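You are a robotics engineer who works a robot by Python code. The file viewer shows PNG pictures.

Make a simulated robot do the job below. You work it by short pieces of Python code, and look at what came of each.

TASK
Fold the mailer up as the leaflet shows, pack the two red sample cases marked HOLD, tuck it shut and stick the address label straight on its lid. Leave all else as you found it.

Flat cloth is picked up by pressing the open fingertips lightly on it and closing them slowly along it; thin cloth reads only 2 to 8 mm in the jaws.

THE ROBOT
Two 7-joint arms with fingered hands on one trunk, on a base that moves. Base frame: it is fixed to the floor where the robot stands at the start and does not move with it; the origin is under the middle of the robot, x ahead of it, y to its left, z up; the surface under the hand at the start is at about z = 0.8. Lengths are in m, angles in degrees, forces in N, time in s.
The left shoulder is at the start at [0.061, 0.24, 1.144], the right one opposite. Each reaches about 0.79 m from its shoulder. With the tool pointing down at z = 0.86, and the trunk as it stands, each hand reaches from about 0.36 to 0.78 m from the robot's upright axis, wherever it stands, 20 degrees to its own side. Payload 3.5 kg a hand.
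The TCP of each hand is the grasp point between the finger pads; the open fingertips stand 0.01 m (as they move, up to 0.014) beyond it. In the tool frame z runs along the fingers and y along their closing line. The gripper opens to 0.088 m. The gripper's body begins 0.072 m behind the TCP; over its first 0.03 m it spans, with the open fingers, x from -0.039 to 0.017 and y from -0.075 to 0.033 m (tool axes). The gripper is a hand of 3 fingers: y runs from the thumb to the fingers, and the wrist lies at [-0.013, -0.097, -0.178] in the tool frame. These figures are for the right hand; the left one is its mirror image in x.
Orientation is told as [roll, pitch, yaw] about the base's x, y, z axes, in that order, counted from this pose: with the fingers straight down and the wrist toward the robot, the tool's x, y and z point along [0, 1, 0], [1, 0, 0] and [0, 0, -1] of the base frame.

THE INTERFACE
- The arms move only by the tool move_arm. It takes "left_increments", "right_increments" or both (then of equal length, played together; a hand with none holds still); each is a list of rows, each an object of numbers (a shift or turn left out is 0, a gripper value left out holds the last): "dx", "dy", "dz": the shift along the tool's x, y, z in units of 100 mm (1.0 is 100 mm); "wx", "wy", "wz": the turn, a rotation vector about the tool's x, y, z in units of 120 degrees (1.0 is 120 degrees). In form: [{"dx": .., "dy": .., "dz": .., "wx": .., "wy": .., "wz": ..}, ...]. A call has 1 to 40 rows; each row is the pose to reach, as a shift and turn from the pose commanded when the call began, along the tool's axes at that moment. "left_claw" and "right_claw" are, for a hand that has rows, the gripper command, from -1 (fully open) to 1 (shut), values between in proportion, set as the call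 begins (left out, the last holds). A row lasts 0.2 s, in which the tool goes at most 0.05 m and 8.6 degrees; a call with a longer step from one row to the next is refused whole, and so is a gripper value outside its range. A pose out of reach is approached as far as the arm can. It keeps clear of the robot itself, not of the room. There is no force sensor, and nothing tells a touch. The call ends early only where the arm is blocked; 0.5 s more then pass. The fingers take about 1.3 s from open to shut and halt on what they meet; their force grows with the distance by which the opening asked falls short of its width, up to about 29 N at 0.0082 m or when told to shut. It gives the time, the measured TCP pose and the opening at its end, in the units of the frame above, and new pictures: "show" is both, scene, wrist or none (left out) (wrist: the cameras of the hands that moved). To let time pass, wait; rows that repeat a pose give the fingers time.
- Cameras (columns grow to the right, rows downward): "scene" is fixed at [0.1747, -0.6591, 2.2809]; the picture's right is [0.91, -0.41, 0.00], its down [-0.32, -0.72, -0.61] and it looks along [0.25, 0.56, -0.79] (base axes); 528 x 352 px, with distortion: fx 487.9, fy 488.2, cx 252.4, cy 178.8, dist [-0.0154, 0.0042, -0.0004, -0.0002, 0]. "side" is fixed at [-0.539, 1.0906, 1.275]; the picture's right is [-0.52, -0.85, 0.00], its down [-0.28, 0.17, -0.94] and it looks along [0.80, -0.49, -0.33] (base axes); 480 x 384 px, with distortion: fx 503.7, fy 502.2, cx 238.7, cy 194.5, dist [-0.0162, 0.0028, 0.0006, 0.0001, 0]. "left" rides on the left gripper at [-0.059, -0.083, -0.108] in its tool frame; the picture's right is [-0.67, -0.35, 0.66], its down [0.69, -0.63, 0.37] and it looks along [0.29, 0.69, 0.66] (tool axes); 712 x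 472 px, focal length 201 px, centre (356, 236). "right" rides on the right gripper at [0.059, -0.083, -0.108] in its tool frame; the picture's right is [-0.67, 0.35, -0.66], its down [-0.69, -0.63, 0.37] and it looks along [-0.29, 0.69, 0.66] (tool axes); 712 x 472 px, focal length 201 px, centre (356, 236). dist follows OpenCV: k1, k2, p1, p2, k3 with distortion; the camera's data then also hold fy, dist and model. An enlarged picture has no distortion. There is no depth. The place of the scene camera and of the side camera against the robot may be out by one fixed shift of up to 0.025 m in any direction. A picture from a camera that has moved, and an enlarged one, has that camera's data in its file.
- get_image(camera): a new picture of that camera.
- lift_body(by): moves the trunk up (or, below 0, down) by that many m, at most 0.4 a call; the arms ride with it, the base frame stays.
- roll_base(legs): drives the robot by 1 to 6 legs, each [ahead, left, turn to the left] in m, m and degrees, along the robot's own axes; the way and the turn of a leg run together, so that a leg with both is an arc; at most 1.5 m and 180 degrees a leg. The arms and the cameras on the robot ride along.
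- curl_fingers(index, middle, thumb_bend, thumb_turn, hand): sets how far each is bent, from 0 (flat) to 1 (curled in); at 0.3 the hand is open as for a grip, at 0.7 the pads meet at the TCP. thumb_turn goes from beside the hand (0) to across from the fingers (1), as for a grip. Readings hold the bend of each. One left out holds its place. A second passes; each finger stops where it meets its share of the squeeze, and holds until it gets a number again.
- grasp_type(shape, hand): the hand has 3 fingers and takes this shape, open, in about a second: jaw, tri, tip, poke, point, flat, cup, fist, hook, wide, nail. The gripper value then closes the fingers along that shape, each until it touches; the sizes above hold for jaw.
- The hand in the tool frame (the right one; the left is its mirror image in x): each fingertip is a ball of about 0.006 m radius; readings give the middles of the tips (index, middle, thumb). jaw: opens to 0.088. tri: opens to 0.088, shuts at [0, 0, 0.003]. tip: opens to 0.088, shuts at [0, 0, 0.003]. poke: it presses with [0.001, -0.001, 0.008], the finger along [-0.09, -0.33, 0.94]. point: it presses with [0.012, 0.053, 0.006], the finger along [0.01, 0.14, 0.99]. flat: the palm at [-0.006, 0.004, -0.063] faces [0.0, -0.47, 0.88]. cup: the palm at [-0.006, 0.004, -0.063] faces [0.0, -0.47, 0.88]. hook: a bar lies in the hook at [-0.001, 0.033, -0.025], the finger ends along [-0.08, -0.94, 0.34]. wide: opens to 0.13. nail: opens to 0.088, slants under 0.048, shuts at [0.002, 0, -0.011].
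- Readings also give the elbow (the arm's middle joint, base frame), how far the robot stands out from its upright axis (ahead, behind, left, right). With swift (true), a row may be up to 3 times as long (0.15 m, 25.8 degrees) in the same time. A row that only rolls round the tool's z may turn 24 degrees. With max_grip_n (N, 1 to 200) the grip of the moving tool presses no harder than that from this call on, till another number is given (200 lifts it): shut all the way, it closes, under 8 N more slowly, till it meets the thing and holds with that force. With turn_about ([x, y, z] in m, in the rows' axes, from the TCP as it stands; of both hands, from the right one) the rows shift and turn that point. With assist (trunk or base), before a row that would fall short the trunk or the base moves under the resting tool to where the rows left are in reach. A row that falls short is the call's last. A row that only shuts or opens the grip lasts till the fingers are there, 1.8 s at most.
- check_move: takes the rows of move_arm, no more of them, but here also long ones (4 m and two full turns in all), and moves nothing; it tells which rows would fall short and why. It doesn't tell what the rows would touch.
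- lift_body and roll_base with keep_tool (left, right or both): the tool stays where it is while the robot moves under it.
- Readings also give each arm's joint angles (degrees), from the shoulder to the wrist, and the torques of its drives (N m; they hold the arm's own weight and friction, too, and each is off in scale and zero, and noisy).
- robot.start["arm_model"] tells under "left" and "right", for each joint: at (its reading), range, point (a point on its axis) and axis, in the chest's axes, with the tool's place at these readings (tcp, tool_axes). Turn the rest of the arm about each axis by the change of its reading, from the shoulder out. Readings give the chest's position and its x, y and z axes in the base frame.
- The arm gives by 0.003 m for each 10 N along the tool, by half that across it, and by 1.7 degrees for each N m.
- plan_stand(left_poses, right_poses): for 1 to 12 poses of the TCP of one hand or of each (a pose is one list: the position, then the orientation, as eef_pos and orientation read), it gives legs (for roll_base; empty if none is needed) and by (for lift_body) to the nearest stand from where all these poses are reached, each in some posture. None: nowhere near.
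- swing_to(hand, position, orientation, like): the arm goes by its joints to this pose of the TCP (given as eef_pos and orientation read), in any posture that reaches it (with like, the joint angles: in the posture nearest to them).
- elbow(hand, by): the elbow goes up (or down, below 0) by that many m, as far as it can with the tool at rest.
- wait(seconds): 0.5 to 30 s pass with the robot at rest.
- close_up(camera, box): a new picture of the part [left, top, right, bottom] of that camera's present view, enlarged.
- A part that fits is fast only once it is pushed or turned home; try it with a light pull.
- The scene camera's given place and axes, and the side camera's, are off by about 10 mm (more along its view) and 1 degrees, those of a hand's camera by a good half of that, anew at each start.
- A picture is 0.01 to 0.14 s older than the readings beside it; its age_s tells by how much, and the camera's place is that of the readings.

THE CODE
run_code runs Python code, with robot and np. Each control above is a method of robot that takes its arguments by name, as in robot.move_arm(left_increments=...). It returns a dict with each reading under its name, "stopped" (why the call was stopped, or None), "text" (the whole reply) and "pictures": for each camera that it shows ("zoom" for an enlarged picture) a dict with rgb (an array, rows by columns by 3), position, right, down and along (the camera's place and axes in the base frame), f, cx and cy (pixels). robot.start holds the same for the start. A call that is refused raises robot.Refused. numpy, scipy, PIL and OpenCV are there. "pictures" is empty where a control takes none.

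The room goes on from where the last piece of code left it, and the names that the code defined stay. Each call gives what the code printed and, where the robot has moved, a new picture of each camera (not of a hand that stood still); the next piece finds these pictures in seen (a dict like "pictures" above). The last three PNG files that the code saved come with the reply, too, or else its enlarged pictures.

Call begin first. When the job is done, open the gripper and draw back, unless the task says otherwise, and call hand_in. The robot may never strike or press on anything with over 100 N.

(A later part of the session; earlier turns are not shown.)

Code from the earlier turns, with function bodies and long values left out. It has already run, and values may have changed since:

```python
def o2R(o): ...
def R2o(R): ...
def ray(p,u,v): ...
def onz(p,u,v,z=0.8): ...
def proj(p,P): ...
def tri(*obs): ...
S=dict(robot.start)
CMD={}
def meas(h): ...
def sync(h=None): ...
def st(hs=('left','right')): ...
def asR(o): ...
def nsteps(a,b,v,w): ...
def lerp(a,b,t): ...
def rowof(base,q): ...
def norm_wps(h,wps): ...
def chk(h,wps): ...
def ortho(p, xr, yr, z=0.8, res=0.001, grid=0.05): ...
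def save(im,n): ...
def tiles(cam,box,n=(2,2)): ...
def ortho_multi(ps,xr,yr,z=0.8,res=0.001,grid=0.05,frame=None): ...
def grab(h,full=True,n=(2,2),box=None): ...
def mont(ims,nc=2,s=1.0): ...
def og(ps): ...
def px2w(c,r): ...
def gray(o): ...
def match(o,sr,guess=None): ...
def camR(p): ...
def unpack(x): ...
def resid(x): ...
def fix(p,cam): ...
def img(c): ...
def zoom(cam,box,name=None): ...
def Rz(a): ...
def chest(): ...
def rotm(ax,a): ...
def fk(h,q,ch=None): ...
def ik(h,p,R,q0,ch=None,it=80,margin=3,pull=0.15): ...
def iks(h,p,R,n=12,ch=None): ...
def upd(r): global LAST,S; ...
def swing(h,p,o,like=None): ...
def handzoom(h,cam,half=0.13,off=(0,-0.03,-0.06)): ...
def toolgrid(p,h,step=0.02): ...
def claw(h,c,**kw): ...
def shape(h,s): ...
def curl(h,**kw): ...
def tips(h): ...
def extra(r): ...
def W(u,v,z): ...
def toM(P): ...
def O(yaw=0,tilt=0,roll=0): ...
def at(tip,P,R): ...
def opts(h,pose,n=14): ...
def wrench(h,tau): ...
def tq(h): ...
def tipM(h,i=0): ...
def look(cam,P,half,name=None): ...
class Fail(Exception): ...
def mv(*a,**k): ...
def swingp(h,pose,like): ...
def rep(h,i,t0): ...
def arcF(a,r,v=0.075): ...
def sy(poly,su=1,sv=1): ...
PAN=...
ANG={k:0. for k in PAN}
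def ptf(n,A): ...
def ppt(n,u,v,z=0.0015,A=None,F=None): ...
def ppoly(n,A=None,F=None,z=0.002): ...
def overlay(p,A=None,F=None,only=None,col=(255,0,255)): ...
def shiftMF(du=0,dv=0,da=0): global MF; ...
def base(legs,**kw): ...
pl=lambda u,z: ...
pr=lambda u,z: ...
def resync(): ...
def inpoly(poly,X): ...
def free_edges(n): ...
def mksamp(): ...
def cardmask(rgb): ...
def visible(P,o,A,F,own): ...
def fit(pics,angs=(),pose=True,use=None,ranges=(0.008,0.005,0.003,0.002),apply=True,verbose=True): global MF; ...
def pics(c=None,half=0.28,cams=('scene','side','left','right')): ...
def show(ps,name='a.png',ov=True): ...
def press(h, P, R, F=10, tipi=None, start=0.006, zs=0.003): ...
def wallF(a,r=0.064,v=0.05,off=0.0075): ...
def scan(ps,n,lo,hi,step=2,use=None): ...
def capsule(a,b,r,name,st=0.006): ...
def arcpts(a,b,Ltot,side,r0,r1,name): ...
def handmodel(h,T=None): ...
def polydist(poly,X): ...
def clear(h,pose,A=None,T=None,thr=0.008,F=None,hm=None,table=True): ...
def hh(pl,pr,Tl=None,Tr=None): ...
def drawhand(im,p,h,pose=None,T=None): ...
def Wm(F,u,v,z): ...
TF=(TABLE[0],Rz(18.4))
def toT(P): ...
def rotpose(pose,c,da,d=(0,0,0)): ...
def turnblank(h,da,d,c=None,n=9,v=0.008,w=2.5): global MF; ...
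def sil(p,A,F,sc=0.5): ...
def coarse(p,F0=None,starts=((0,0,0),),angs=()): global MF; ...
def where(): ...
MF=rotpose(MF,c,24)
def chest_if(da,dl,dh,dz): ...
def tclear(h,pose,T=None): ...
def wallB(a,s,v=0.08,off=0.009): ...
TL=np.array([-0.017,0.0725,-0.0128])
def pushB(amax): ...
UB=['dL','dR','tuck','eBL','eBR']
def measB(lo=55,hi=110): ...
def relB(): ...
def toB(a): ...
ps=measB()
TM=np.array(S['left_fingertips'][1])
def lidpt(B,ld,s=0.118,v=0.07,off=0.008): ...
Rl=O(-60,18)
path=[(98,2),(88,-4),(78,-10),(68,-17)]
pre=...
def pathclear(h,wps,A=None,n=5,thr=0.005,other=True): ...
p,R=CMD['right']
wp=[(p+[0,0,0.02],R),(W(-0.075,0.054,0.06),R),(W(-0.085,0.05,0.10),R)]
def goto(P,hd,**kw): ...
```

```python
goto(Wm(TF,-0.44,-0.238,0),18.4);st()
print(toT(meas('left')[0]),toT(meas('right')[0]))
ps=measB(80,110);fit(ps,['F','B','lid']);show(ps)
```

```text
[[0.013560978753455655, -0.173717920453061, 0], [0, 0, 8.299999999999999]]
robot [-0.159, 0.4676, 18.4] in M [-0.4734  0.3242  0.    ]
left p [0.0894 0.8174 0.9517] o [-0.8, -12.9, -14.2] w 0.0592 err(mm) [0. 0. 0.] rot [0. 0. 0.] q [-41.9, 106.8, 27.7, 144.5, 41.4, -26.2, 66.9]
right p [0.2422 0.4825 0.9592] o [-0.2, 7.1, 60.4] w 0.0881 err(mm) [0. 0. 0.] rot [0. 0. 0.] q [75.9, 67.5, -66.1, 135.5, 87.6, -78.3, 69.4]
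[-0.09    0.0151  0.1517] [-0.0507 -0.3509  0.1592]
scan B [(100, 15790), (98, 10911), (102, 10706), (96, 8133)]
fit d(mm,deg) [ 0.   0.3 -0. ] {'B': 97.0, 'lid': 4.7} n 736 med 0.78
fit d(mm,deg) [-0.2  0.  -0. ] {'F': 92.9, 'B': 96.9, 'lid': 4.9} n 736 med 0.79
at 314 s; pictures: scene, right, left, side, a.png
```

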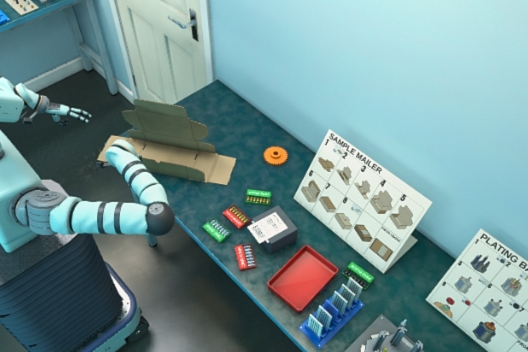

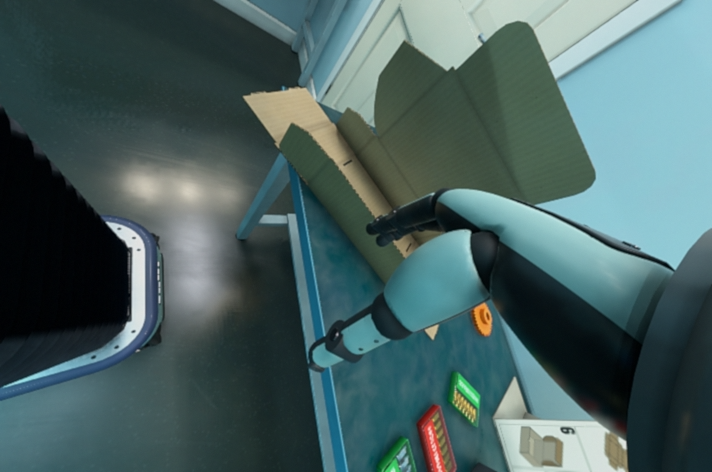

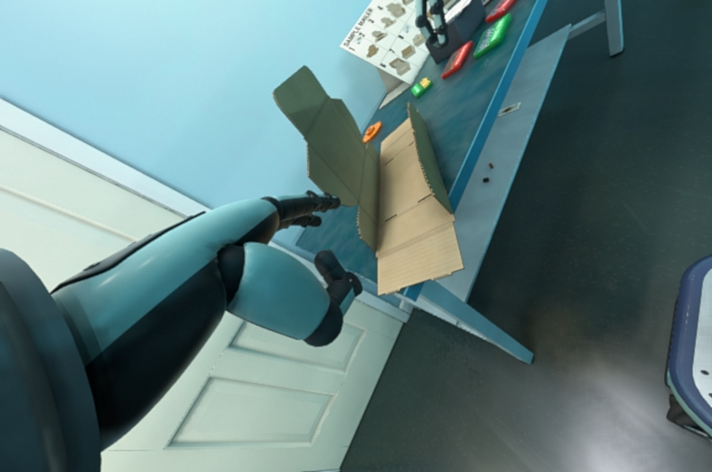

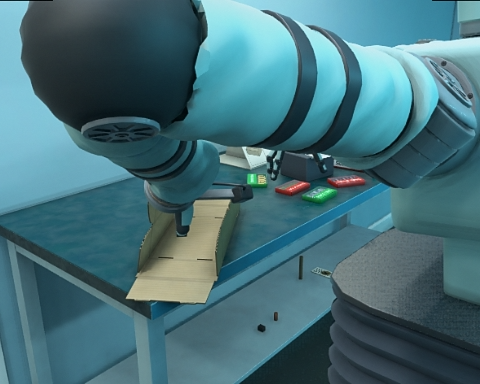

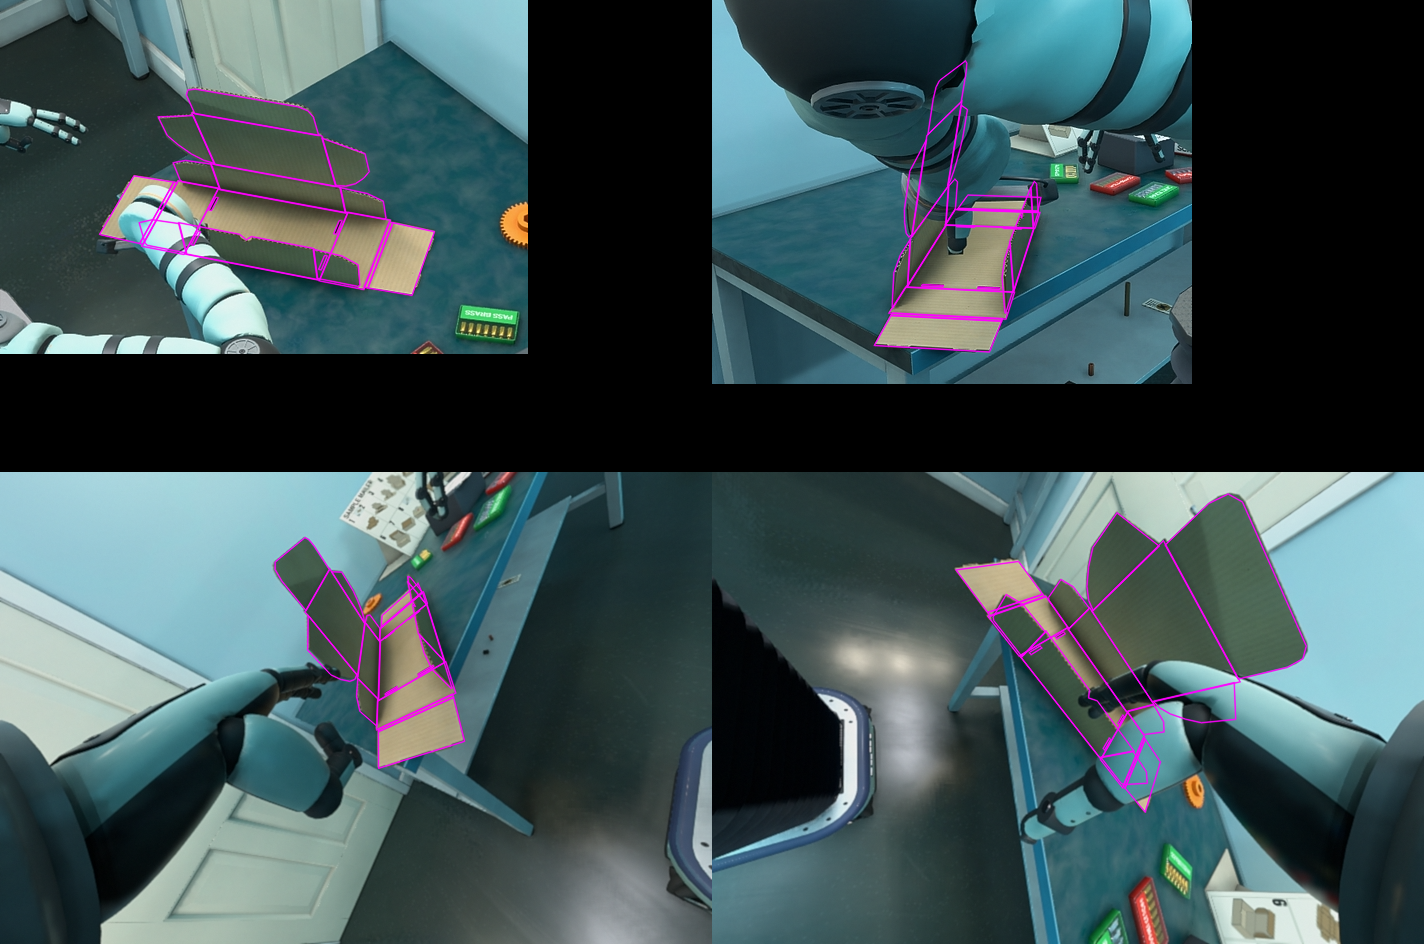

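```python
HZ=0.0015
def ptf(n,A):
    par,pt,ax,_=PAN[n]
    if par is None: return np.eye(3),np.zeros(3)
    R,t=ptf(par,A);p=np.array([pt[0],pt[1],HZ]);M=rotm(ax,np.radians(A[n]))
    return R@M,R@(p-M@p)+t
for HZ in (0.0,0.0015,0.003):
    fit(ps,['F','B','lid'],apply=False)
HZ=0.0015
gl=(W(-0.073,0.092,0.05),O(-15,0));gr=(W(-0.073,-0.092,0.05),O(15,0))
upz=lambda q,d:(q[0]+[0,0,d],q[1])
print(hh(gl,gr))
swingp('left',upz(gl,0.09),[45,40,-55,120,60,-100,105])
shape('left','jaw');claw('left',0);claw('right',0)
mv(R=upz(gr,0.07));st()
```

```text
fit d(mm,deg) [ 0.8 -0.   0.1] {'F': 91.7, 'B': 94.9, 'lid': 6.9} n 715 med 0.76
fit d(mm,deg) [ 0.  0. -0.] {'F': 92.9, 'B': 96.9, 'lid': 4.9} n 735 med 0.81
fit d(mm,deg) [ 0.  0. -0.] {'F': 93.5, 'B': 99.2, 'lid': 2.6} n 720 med 0.82
(66, 'cam', 'cam')
plan [  86.   35.  -75.  112.   94. -127.  156.] 0.0 16
got  [84.9, 34.3, -73.9, 113.1, 94.7, -129.7, 157.2]
left p [0.2696 0.643  0.9399] o [0.0, 0.2, 37.1] w 0.0428 err(mm) [ 0.3  0.4 -0.4] rot [-0.  -0.  -0.1] q [85.0, 34.4, -74.0, 113.2, 94.7, -129.7, 157.3]
right p [0.4147 0.5311 0.9187] o [-0.1, -0.1, 67.5] w 0.0433 err(mm) [ 0.1 -0.1 -1.3] rot [ 0.1 -0.1  0.1] q [70.9, 54.4, -62.0, 93.6, 93.5, -60.1, 20.4]
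at 325 s; pictures: scene, right, left, side
```

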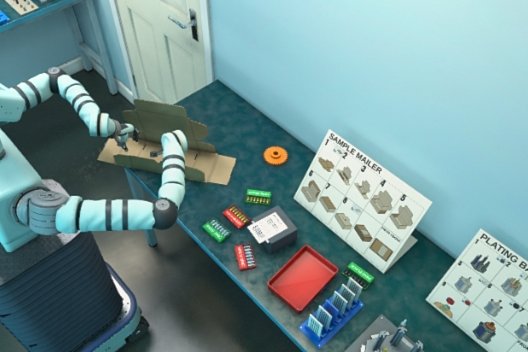

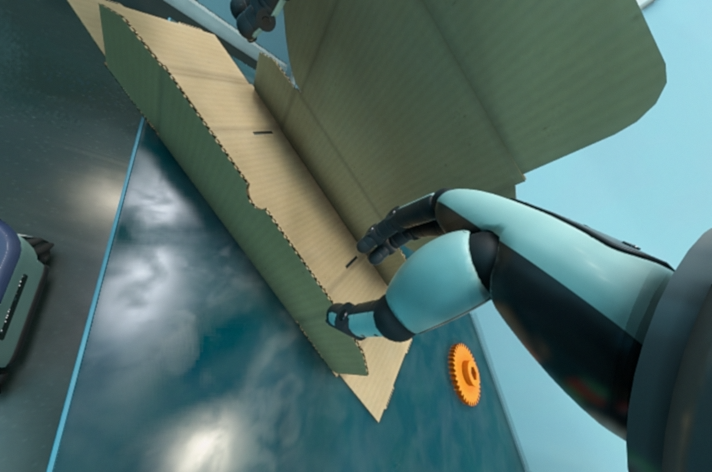

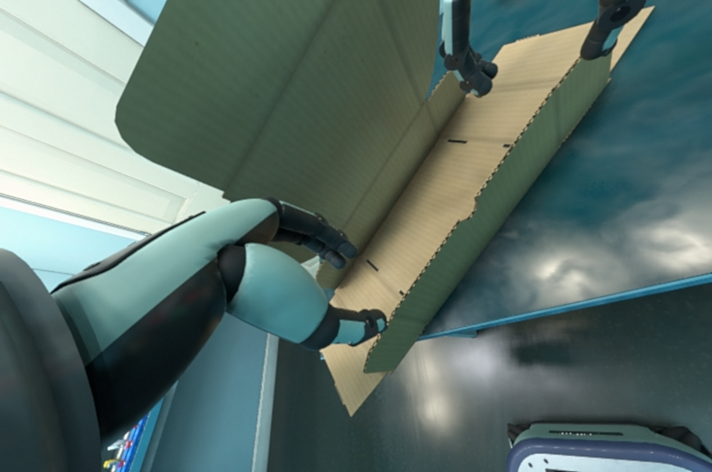

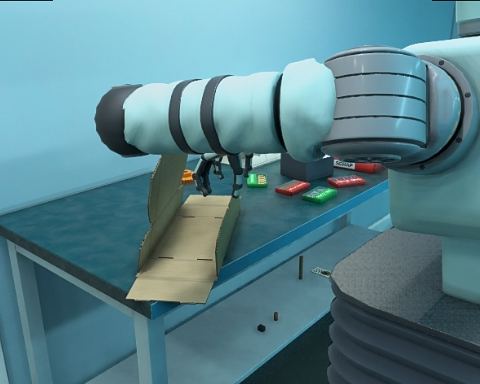

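```python
mv(L=upz(gl,0.05),R=upz(gr,0.05));sync();mv(L=gl,R=gr,v=0.02)
def claws(l,r,**kw): upd(robot.move_arm(left_increments=[dict(dx=0.)],right_increments=[dict(dx=0.)],left_claw=float(l),right_claw=float(r),**kw))
claws(1,1,max_grip_n=10);print(S['left_grip_width'],S['right_grip_width'])
def hdM(): return np.degrees(np.arctan2(MF[1][1,0],MF[1][0,0]))
def carry2(Pt,hd,n=8):
    global MF
    c=MF[0].copy();d=np.asarray(Pt)-c;da=hd-hdM();ts=np.linspace(0,1,n+1)[1:]
    mv(L=[rotpose(CMD['left'],c,da*t,d*t) for t in ts],R=[rotpose(CMD['right'],c,da*t,d*t) for t in ts],v=0.01,w=3)
    MF=rotpose(MF,c,da,d)
carry2(Wm(TF,0.135,-0.238,0),18.4)
claws(0.2,0.2)
mv(L=upz(CMD['left'],0.07),R=upz(CMD['right'],0.07))
ps=pics(W(0.03,0,0.1));fit(ps,['F','B','lid']);where();show(ps);st()
```

```text
0.0004 0.0
fit d(mm,deg) [-0.6  0.1 -0. ] {'F': 94.0, 'B': 94.5, 'lid': 3.7} n 859 med 0.72
MF [0.3822 0.6481] heading 18.4 in table frame [ 0.1344 -0.2379]
left p [0.2876 0.7134 0.9217] o [-0.1, 0.3, 3.4] w 0.0352 err(mm) [3.1 0.9 1.7] rot [-0.1  0.3  0. ] q [77.1, 53.7, -72.1, 115.4, 70.7, -82.7, 94.0]
right p [0.3441 0.5373 0.9209] o [-0.1, 0.2, 33.3] w 0.0352 err(mm) [ 1.5 -0.6  0.9] rot [-0.2  0.1 -0.1] q [66.8, 50.1, -59.8, 115.9, 70.5, -92.1, 90.9]
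at 336 s; pictures: scene, right, left, side, a.png
```

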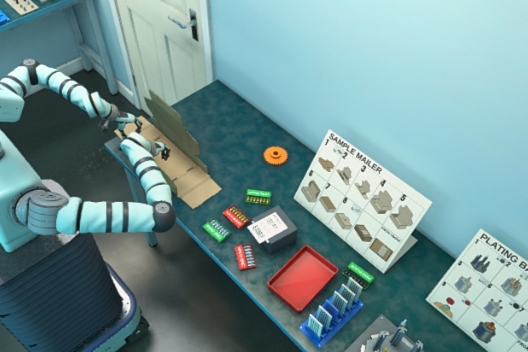

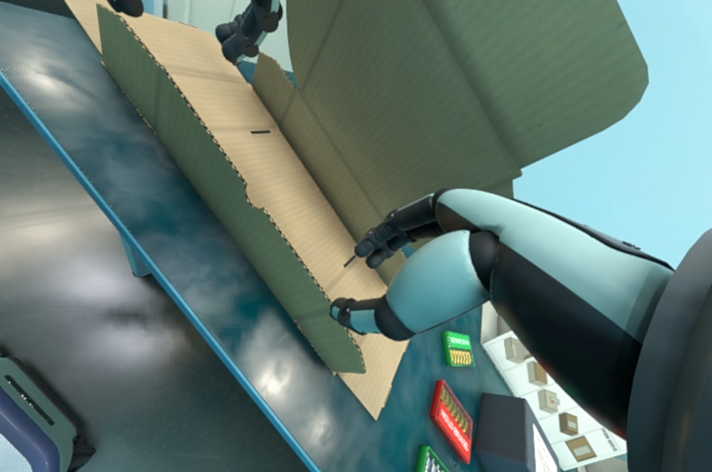

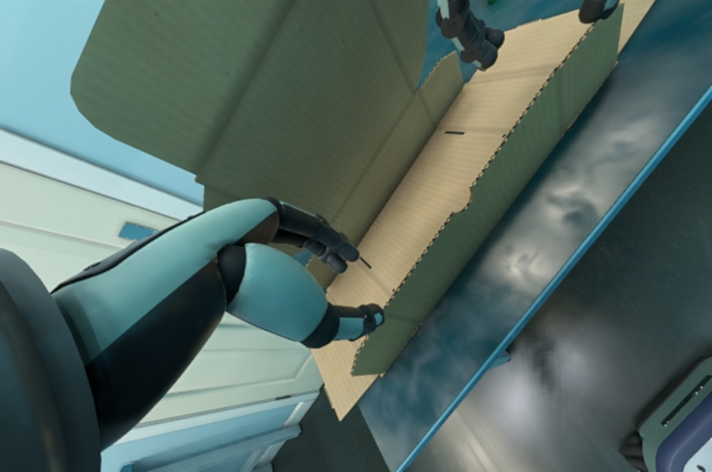

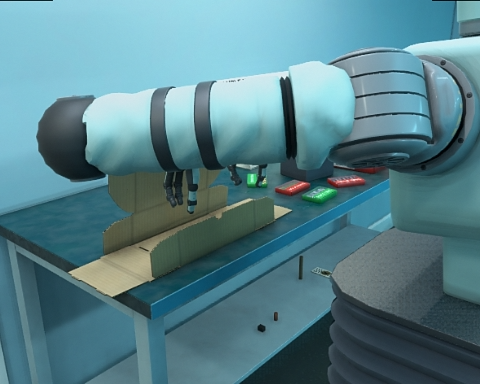

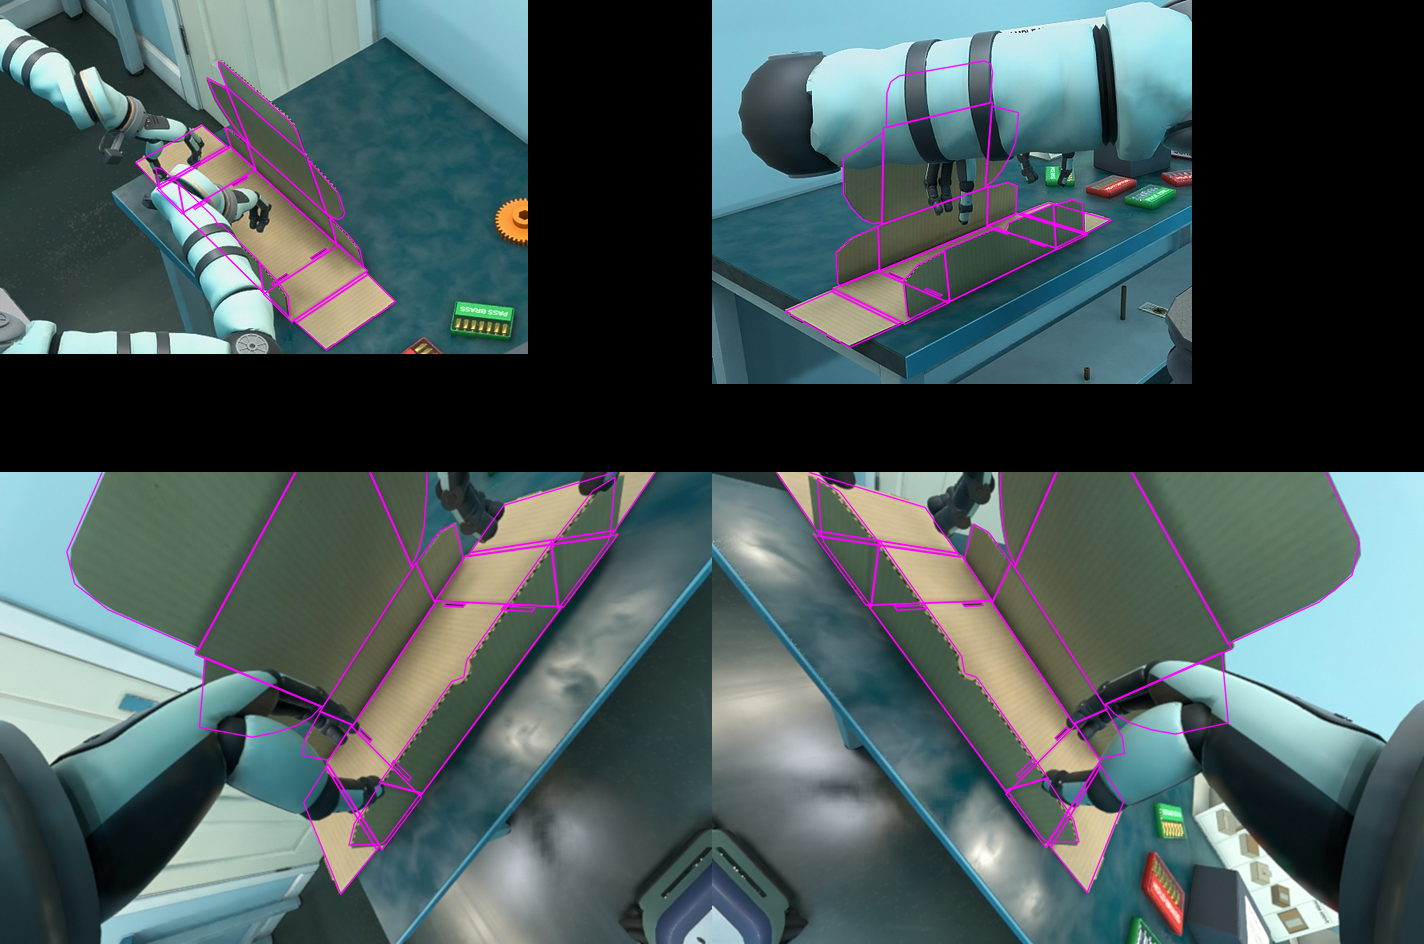

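```python
a=look('side',W(-0.074,0.14,0.035),0.055);b=look('side',W(0.074,0.14,0.035),0.055);c=look('right',W(-0.074,0.12,0.035),0.055);d=look('left',W(-0.074,-0.12,0.035),0.055)
show([a,b,c,d],'a.png',ov=False);show([a,b,c,d],'b.png')
```

```text
at 336 s; pictures: a.png, b.png
```

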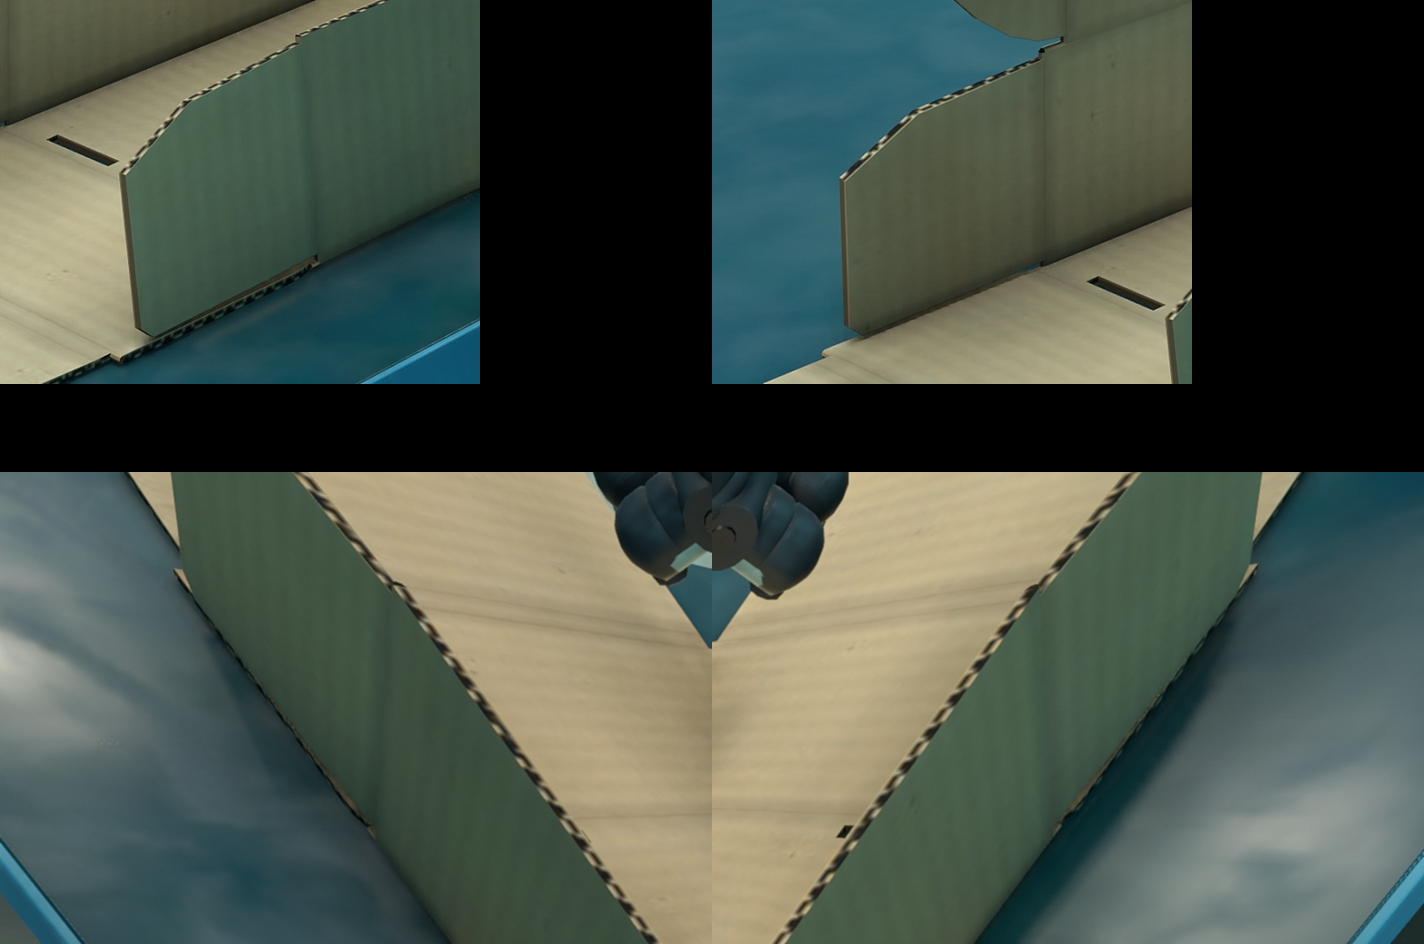

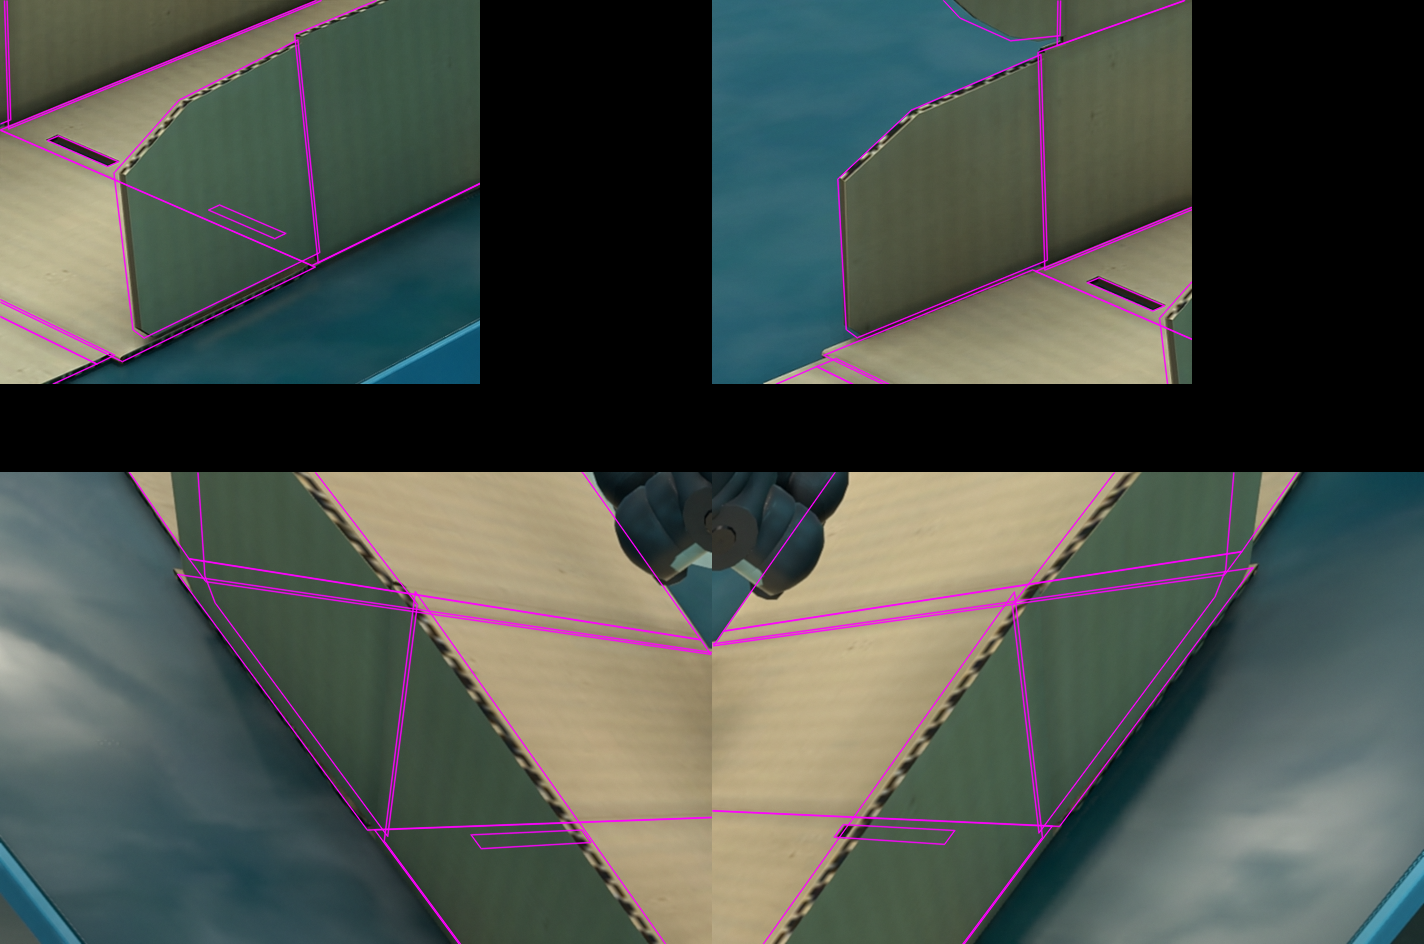

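```python
X_,e=tri((a,298,36),(c,397,112));print('F top-left',toM(X_),e)
def onplane(p,u,v,axis,val):
    o,dv=ray(p,u,v);o=toM(o);dv=dv@MF[1];return o+dv*(val-o[axis])/dv[axis]
print('F top-left v=.112',onplane(a,298,36,1,.112),'ear tip top',onplane(a,123,174,1,.1825),'ear tip bottom',onplane(a,138,327,1,.1825))
print('B top-left',onplane(b,330,48,1,.112),'ear tip top',onplane(b,131,178,1,.1825),'ear tip bottom',onplane(b,136,325,1,.1825))
for HZ in (0.0015,0.0026,0.0035):
    fit(ps+[a,b,c,d],['F','B','lid'],apply=False)
HZ=0.0026
fit(ps+[a,b,c,d],['F','B','lid']);show([a,b,c,d],'b.png')
```

```text
F top-left [-0.0709  0.1128  0.0745] [0.0, 0.0]
F top-left v=.112 [-0.0699  0.112   0.074 ] ear tip top [-0.0737  0.1825  0.0571] ear tip bottom [-0.0755  0.1825  0.01  ]
B top-left [0.0656 0.112  0.0749] ear tip top [0.0664 0.1825 0.0571] ear tip bottom [0.0717 0.1825 0.01  ]
fit d(mm,deg) [-0.2 -0.1 -0. ] {'F': 94.2, 'B': 94.4, 'lid': 3.8} n 1027 med 0.69
fit d(mm,deg) [-0.5 -0.   0. ] {'F': 94.7, 'B': 96.3, 'lid': 1.5} n 1037 med 0.74
fit d(mm,deg) [-0.4  0.   0. ] {'F': 94.9, 'B': 98.2, 'lid': -0.6} n 1016 med 0.76
fit d(mm,deg) [-0.5 -0.   0. ] {'F': 94.7, 'B': 96.3, 'lid': 1.5} n 1037 med 0.74
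at 336 s; pictures: b.png
```

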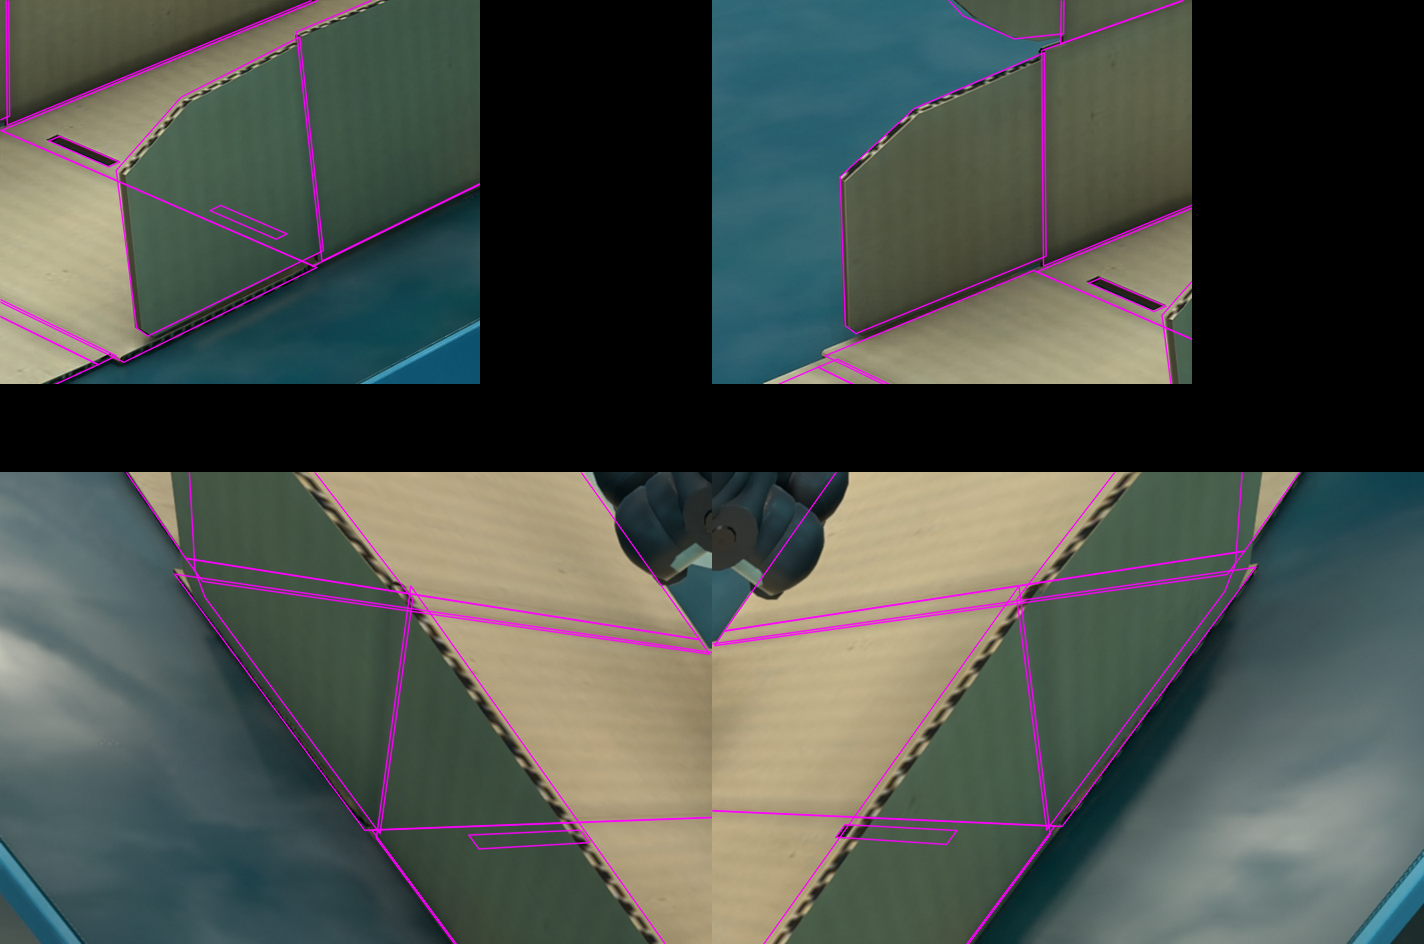

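```python
HZ=0.002;ANG.update(F=92.5,B=96.3,lid=1.5)
claws(-1,1,max_grip_n=29)
mv(R=(W(-0.015,-0.05,0.11),O(35,0)))
press('right',(-0.015,-0.05),O(35,0),15)
TM=np.array(S['left_fingertips'][1]);Rl=O(-15,25)
path=[(96,1),(88,-4),(79,-10),(70,-17)]
wp=[at(TM,lidpt(96,1,v=0.06,off=0.025),Rl)]+[at(TM,lidpt(B,ld,v=0.06),Rl) for B,ld in path]
pathclear('left',wp[:1]);print(clear('left',wp[-1],{**ANG,'B':70,'lid':-17}),hh(wp[1],meas('right')))
mv(L=wp[0]);mv(L=wp[1:],v=0.012)
A0=dict(ANG);ANG.update(B=70,lid=-17);ps=pics(W(0.05,0,0.1));fit(ps,['B','lid'],ranges=(0.015,0.008,0.004,0.002));upd(robot.wait(seconds=2))
mv(L=wp[::-1][1:],v=0.015)
ps=measB(75,105);show(ps)
```

```text
press right tips z [0.0075 0.0084 0.0101] F [  2.4   4.  -11.6]
 seg 0 [] (99, 'indextip', 'palm')
['indextip-lid 6', 'middle-lid 4', 'middletip-lid 0'] (99, 'cam', 'cam')
fit d(mm,deg) [1.2 0.6 0. ] {'B': 61.7, 'lid': -3.4} n 735 med 0.74
scan B [(75, 7857), (77, 7204), (79, 7032), (81, 6987)]
fit d(mm,deg) [-0.5  0.1 -0. ] {'B': 65.3, 'lid': -3.1} n 781 med 0.77
at 364 s; pictures: scene, right, left, side, a.png
```

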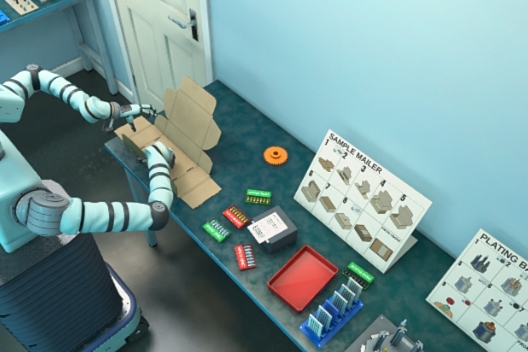

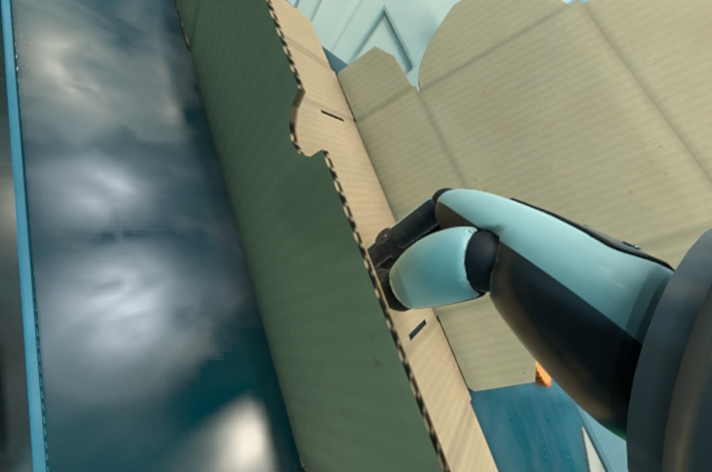

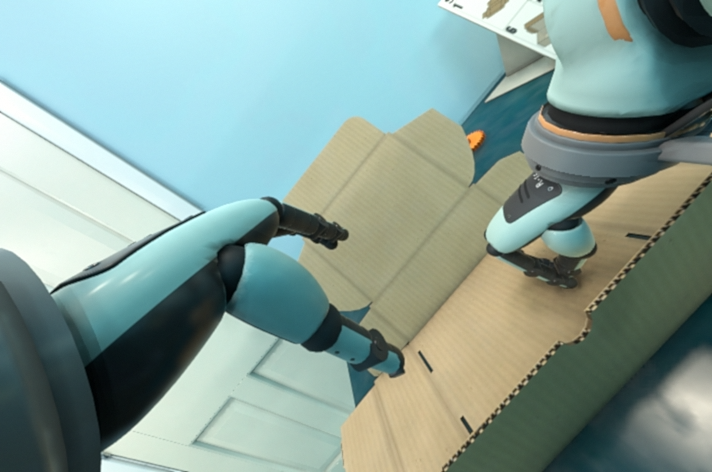

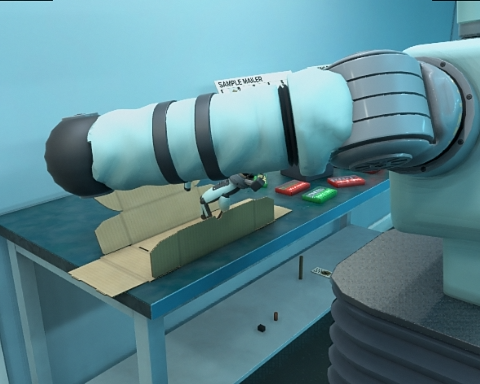

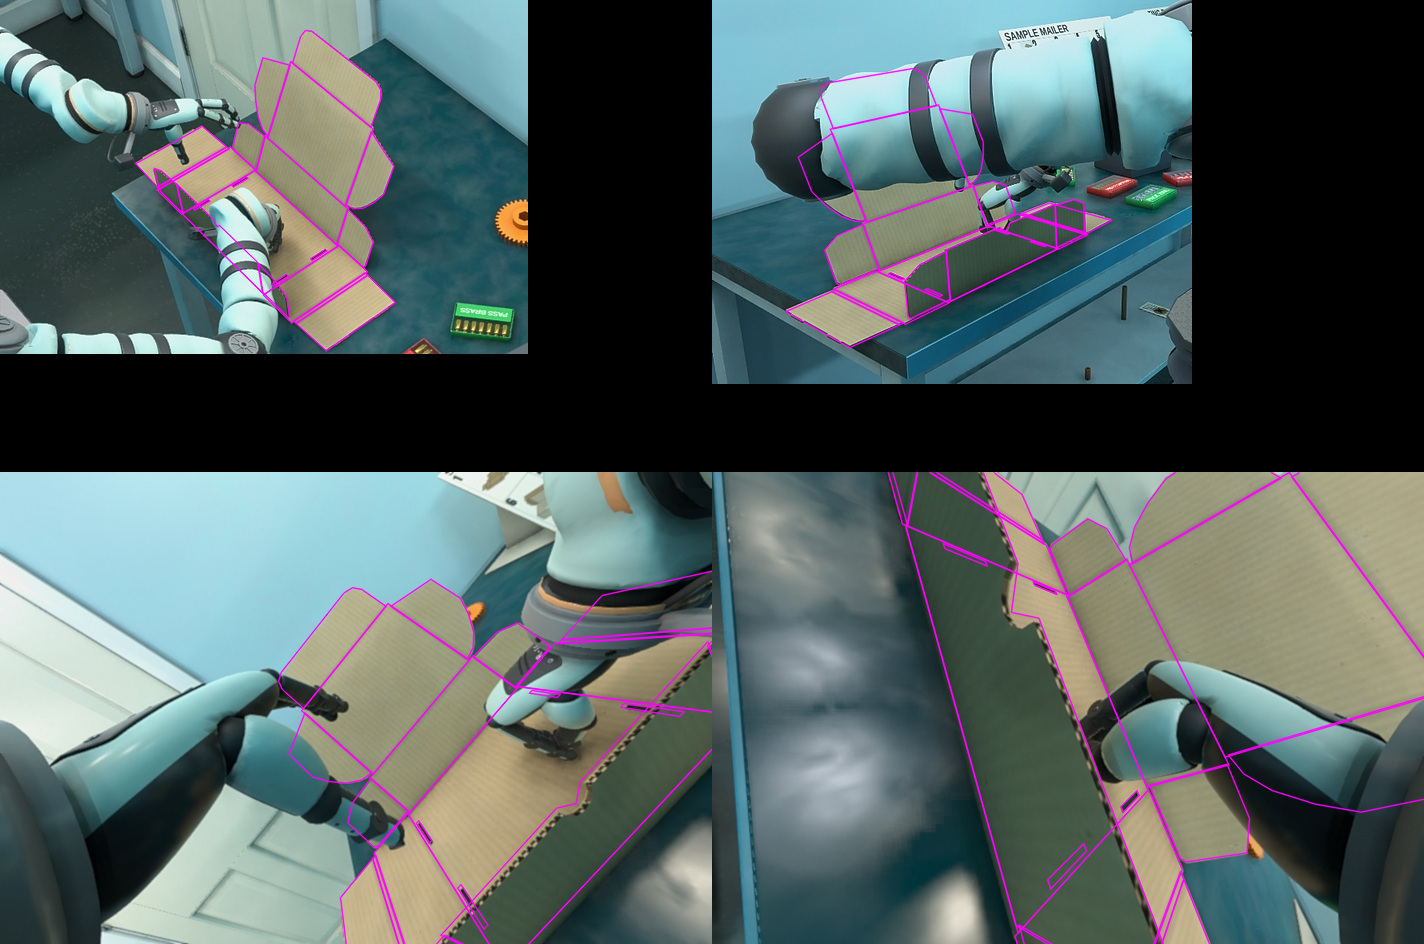

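```python
Rl=O(-105,20)
mv(L=(W(-0.0,0.28,0.14),O(-60,15)))
shape('left','poke');curl('left',index=0.12,middle=0.12);curl('left',index=0.12,middle=0.12);TL=np.array(S['left_fingertips'][0]);print(S['left_fingertips'])
p,R=CMD['right'];mv(R=(p+[0,0,0.015],R))
goto(Wm(TF,-0.335,-0.215,0),18.4,keep_tool='both')
upd(robot.lift_body(by=-0.05,keep_tool='both'));sync();st()
pre=[at(TL,W(0.10,0.24,0.09),O(-90,20)),at(TL,W(0.135,0.20,0.075),O(-100,20)),at(TL,wallB(55,0.085,0.085,0.012),Rl)]
PB=[(65,0.078),(80,0.07),(95,0.066),(108,0.064)]
WB=[at(TL,wallB(a,s,0.085,0.008),Rl) for a,s in PB]
pathclear('left',pre)
for (a,s),q in zip(PB,WB): print(a,clear('left',q,{**ANG,'B':a},table=False),tclear('left',q),[c for c in clear('right',meas('right'),{**ANG,'B':a},table=False) if 'base' not in c])
chk('left',pre+WB)
```

```text
[[-0.0072, 0.0627, -0.0043], [0.0089, 0.0635, -0.0017], [-0.0066, -0.001, -0.0345]]
[[0.10114108940461333, 0.023390315226189146, 0]]
robot [-0.0757, 0.5243, 18.1] in M [-0.4738  0.0263  0.    ]
left p [0.2957 0.9133 0.9408] o [-0.4, -15.0, -41.7] w 0.0598 err(mm) [0. 0. 0.] rot [0. 0. 0.] q [136.3, 91.1, -147.2, 115.1, -9.6, 26.7, 84.1]
right p [0.3807 0.5954 0.823 ] o [-0.2, 0.0, 53.3] w 0.0 err(mm) [0. 0. 0.] rot [0. 0. 0.] q [59.7, 51.7, -58.8, 123.9, 63.8, -81.3, 71.6]
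 seg 0 [] (246, 'indextip', 'palm')
 seg 1 [] (247, 'indextip', 'index')
 seg 2 ['index-dL', 'palm-dL'] (156, 'indextip', 'middle')
65 ['index-B 6', 'indextip-B 3', 'index-lid -8', 'indextip-lid -5', 'middle-lid 1', 'palm-dL -14', 'index-dL -9', 'middle-dL 1'] ('thumb', 56) []
80 ['index-B 1', 'indextip-B -2', 'index-lid -5', 'indextip-lid -3', 'palm-dL -1', 'index-dL -4'] ('thumb', 57) []
95 ['index-B -0', 'indextip-B -2', 'index-lid -2', 'indextip-lid -2', 'index-dL 4'] ('thumb', 56) []
108 ['index-B 1', 'indextip-B -1', 'index-lid 1', 'indextip-lid -0'] ('thumb', 53) []
left hand would fall short: row 2, 3 (row 2: the arm is stretched; short by 0.016 m and 3.0 degrees; another posture of the arm reaches the last pose; with assist the robot looks for a place from which the rows are in reach)
left fingertips at the last pose, as now bent (base frame): [[0.413, 0.745, 0.87], [0.43, 0.74, 0.869], [0.409, 0.82, 0.87]]
at 378 s; pictures: scene, right, left, side
```

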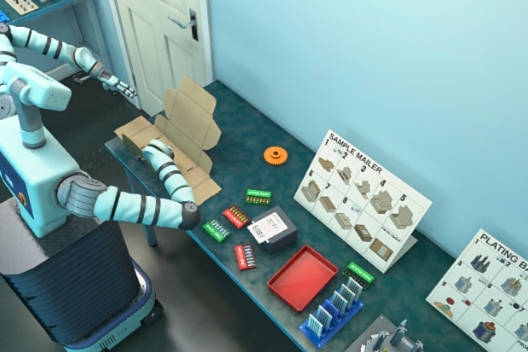

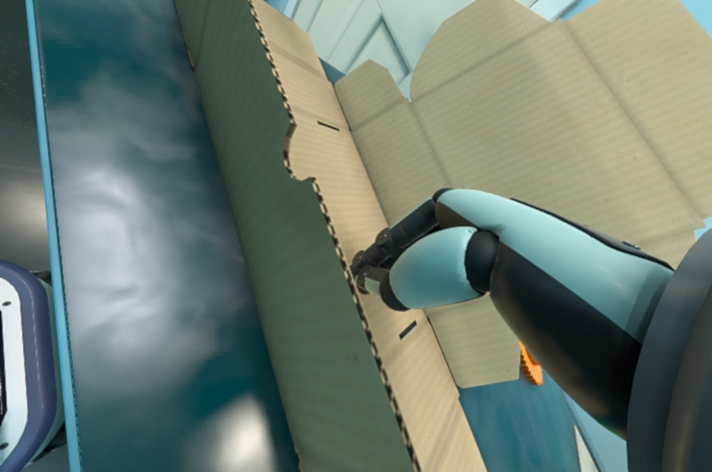

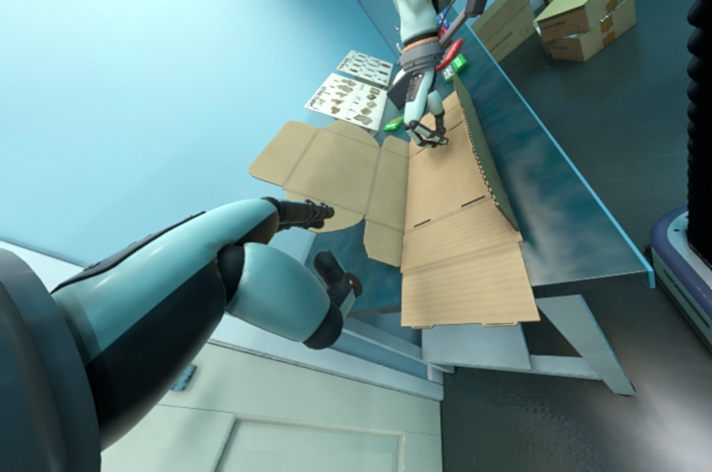

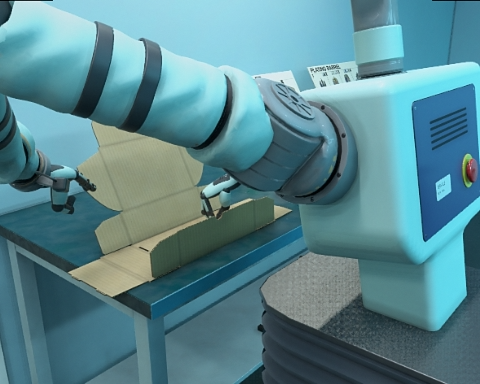

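```python
upd(robot.lift_body(by=-0.05,keep_tool='right'));sync();print(S['chest position'],S['stands out'])
curl('left',index=0.08,middle=0.08);curl('left',index=0.08,middle=0.08);TL=np.array(S['left_fingertips'][0]);print(S['left_fingertips'])
q0=at(TL,W(0.09,0.25,0.09),O(-85,25))
swingp('left',q0,[66,59,-76,75,-41,40,87])
pre=[at(TL,W(0.135,0.20,0.07),O(-98,32)),at(TL,wallB(55,0.082,0.09,0.012),O(-103,32))]
PB=[(65,0.078,30),(80,0.07,26),(95,0.066,20),(108,0.064,16)]
WB=[at(TL,wallB(a,s,0.088,0.008),O(-105,t)) for a,s,t in PB]
pathclear('left',pre)
for (a,s,t),q in zip(PB,WB): print(a,clear('left',q,{**ANG,'B':a},table=False),tclear('left',q))
chk('left',pre+WB);st()
```

```text
[-0.0229, 0.54, 1.0451] [0.528, 0.26, 0.59, 0.488]
[[-0.0087, 0.0742, -0.0128], [0.0084, 0.0802, -0.0074], [-0.0066, -0.001, -0.0345]]
plan [ 74.  77. -68.  73. -45.  81.  62.] 0.0 70
got  [74.5, 77.6, -68.6, 73.6, -44.1, 80.6, 62.5]
 seg 0 [] (252, 'middletip', 'index')
 seg 1 [] (163, 'indextip', 'middle')
65 ['index-B 4', 'indextip-B 2', 'index-lid -4', 'indextip-lid -0', 'palm-dL 4', 'index-dL -4'] ('thumb', 27)
80 ['index-B -0', 'indextip-B 0', 'index-lid -1', 'indextip-lid 0', 'index-dL 0'] ('thumb', 34)
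95 ['index-B 0', 'indextip-B -0', 'index-lid 1', 'indextip-lid 2', 'index-dL 4'] ('thumb', 44)
108 ['index-B 1', 'indextip-B -0', 'index-lid 2', 'indextip-lid 4', 'index-dL 7'] ('thumb', 48)
every row is in reach
left fingertips at the last pose, as now bent (base frame): [[0.413, 0.753, 0.866], [0.43, 0.746, 0.863], [0.409, 0.83, 0.865]]
left p [0.3729 0.9742 0.8465] o [0.0, -24.9, -66.5] w 0.063 err(mm) [0. 0. 0.] rot [0. 0. 0.] q [74.5, 77.6, -68.6, 73.6, -44.1, 80.6, 62.5]
right p [0.3808 0.5955 0.8224] o [-0.1, 0.1, 53.3] w 0.0 err(mm) [-0.3 -0.1 -1.6] rot [-0.   0.1 -0. ] q [70.0, 56.5, -54.4, 132.8, 75.3, -90.9, 80.2]
at 383 s; pictures: scene, left, side
```

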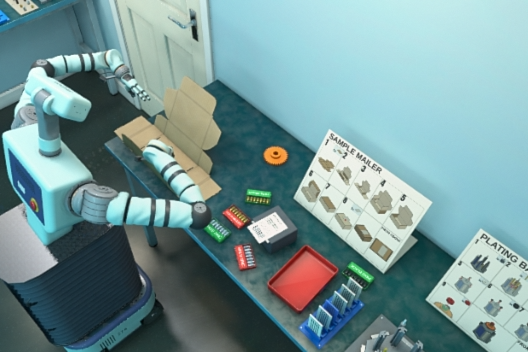

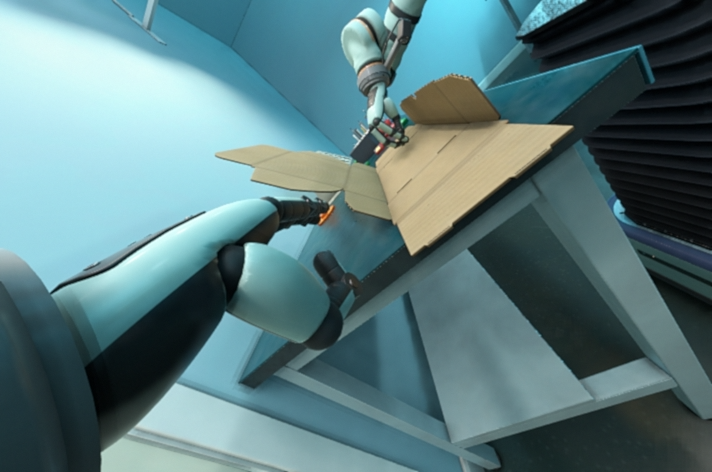

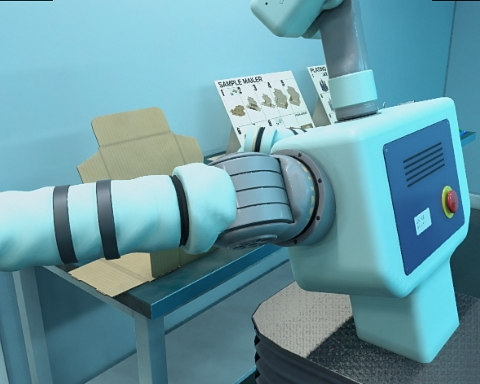

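```python
press('right',(-0.012,-0.01),O(35,0),15)
mv(L=pre,v=0.02)
def pB(a): return at(TL,wallB(a,np.interp(a,[65,80,95,108],[.078,.07,.066,.064]),0.088,0.008),O(-105,np.interp(a,[65,80,95,108],[30,26,20,16])))
def cyc(a,hold):
    t=S['time'];mv(L=[pB(x) for x in np.linspace(70,a,4)],v=0.012)
    ps=pics(W(0.03,0,0.1))
    if hold: upd(robot.wait(seconds=hold))
    mv(L=[pB(x) for x in np.linspace(a,60,5)[1:]],v=0.015);print('took',S['time']-t)
    ps2=pics(W(0.03,0,0.1))
    ANG.update(B=a-3,lid=0);fit(ps,['B','lid'],ranges=(0.015,0.008,0.004,0.002))
    ANG.update(lid=0);scan(ps2,'B',60,110,use=UB);fit(ps2,['B','lid']);return ps2
ps=cyc(103,0);show(ps)
```

```text
press right tips z [0.0103 0.0093 0.011 ] F [  1.9   3.8 -10.3]
took 3.5
fit d(mm,deg) [ 0.8 -0.1  0.1] {'B': 103.9, 'lid': -1.5} n 620 med 0.72
scan B [(78, 11282), (76, 9299), (80, 8947), (82, 7566)]
fit d(mm,deg) [-0.7  0.6 -0.1] {'B': 77.6, 'lid': -0.9} n 578 med 0.77
at 392 s; pictures: scene, right, left, side, a.png
```

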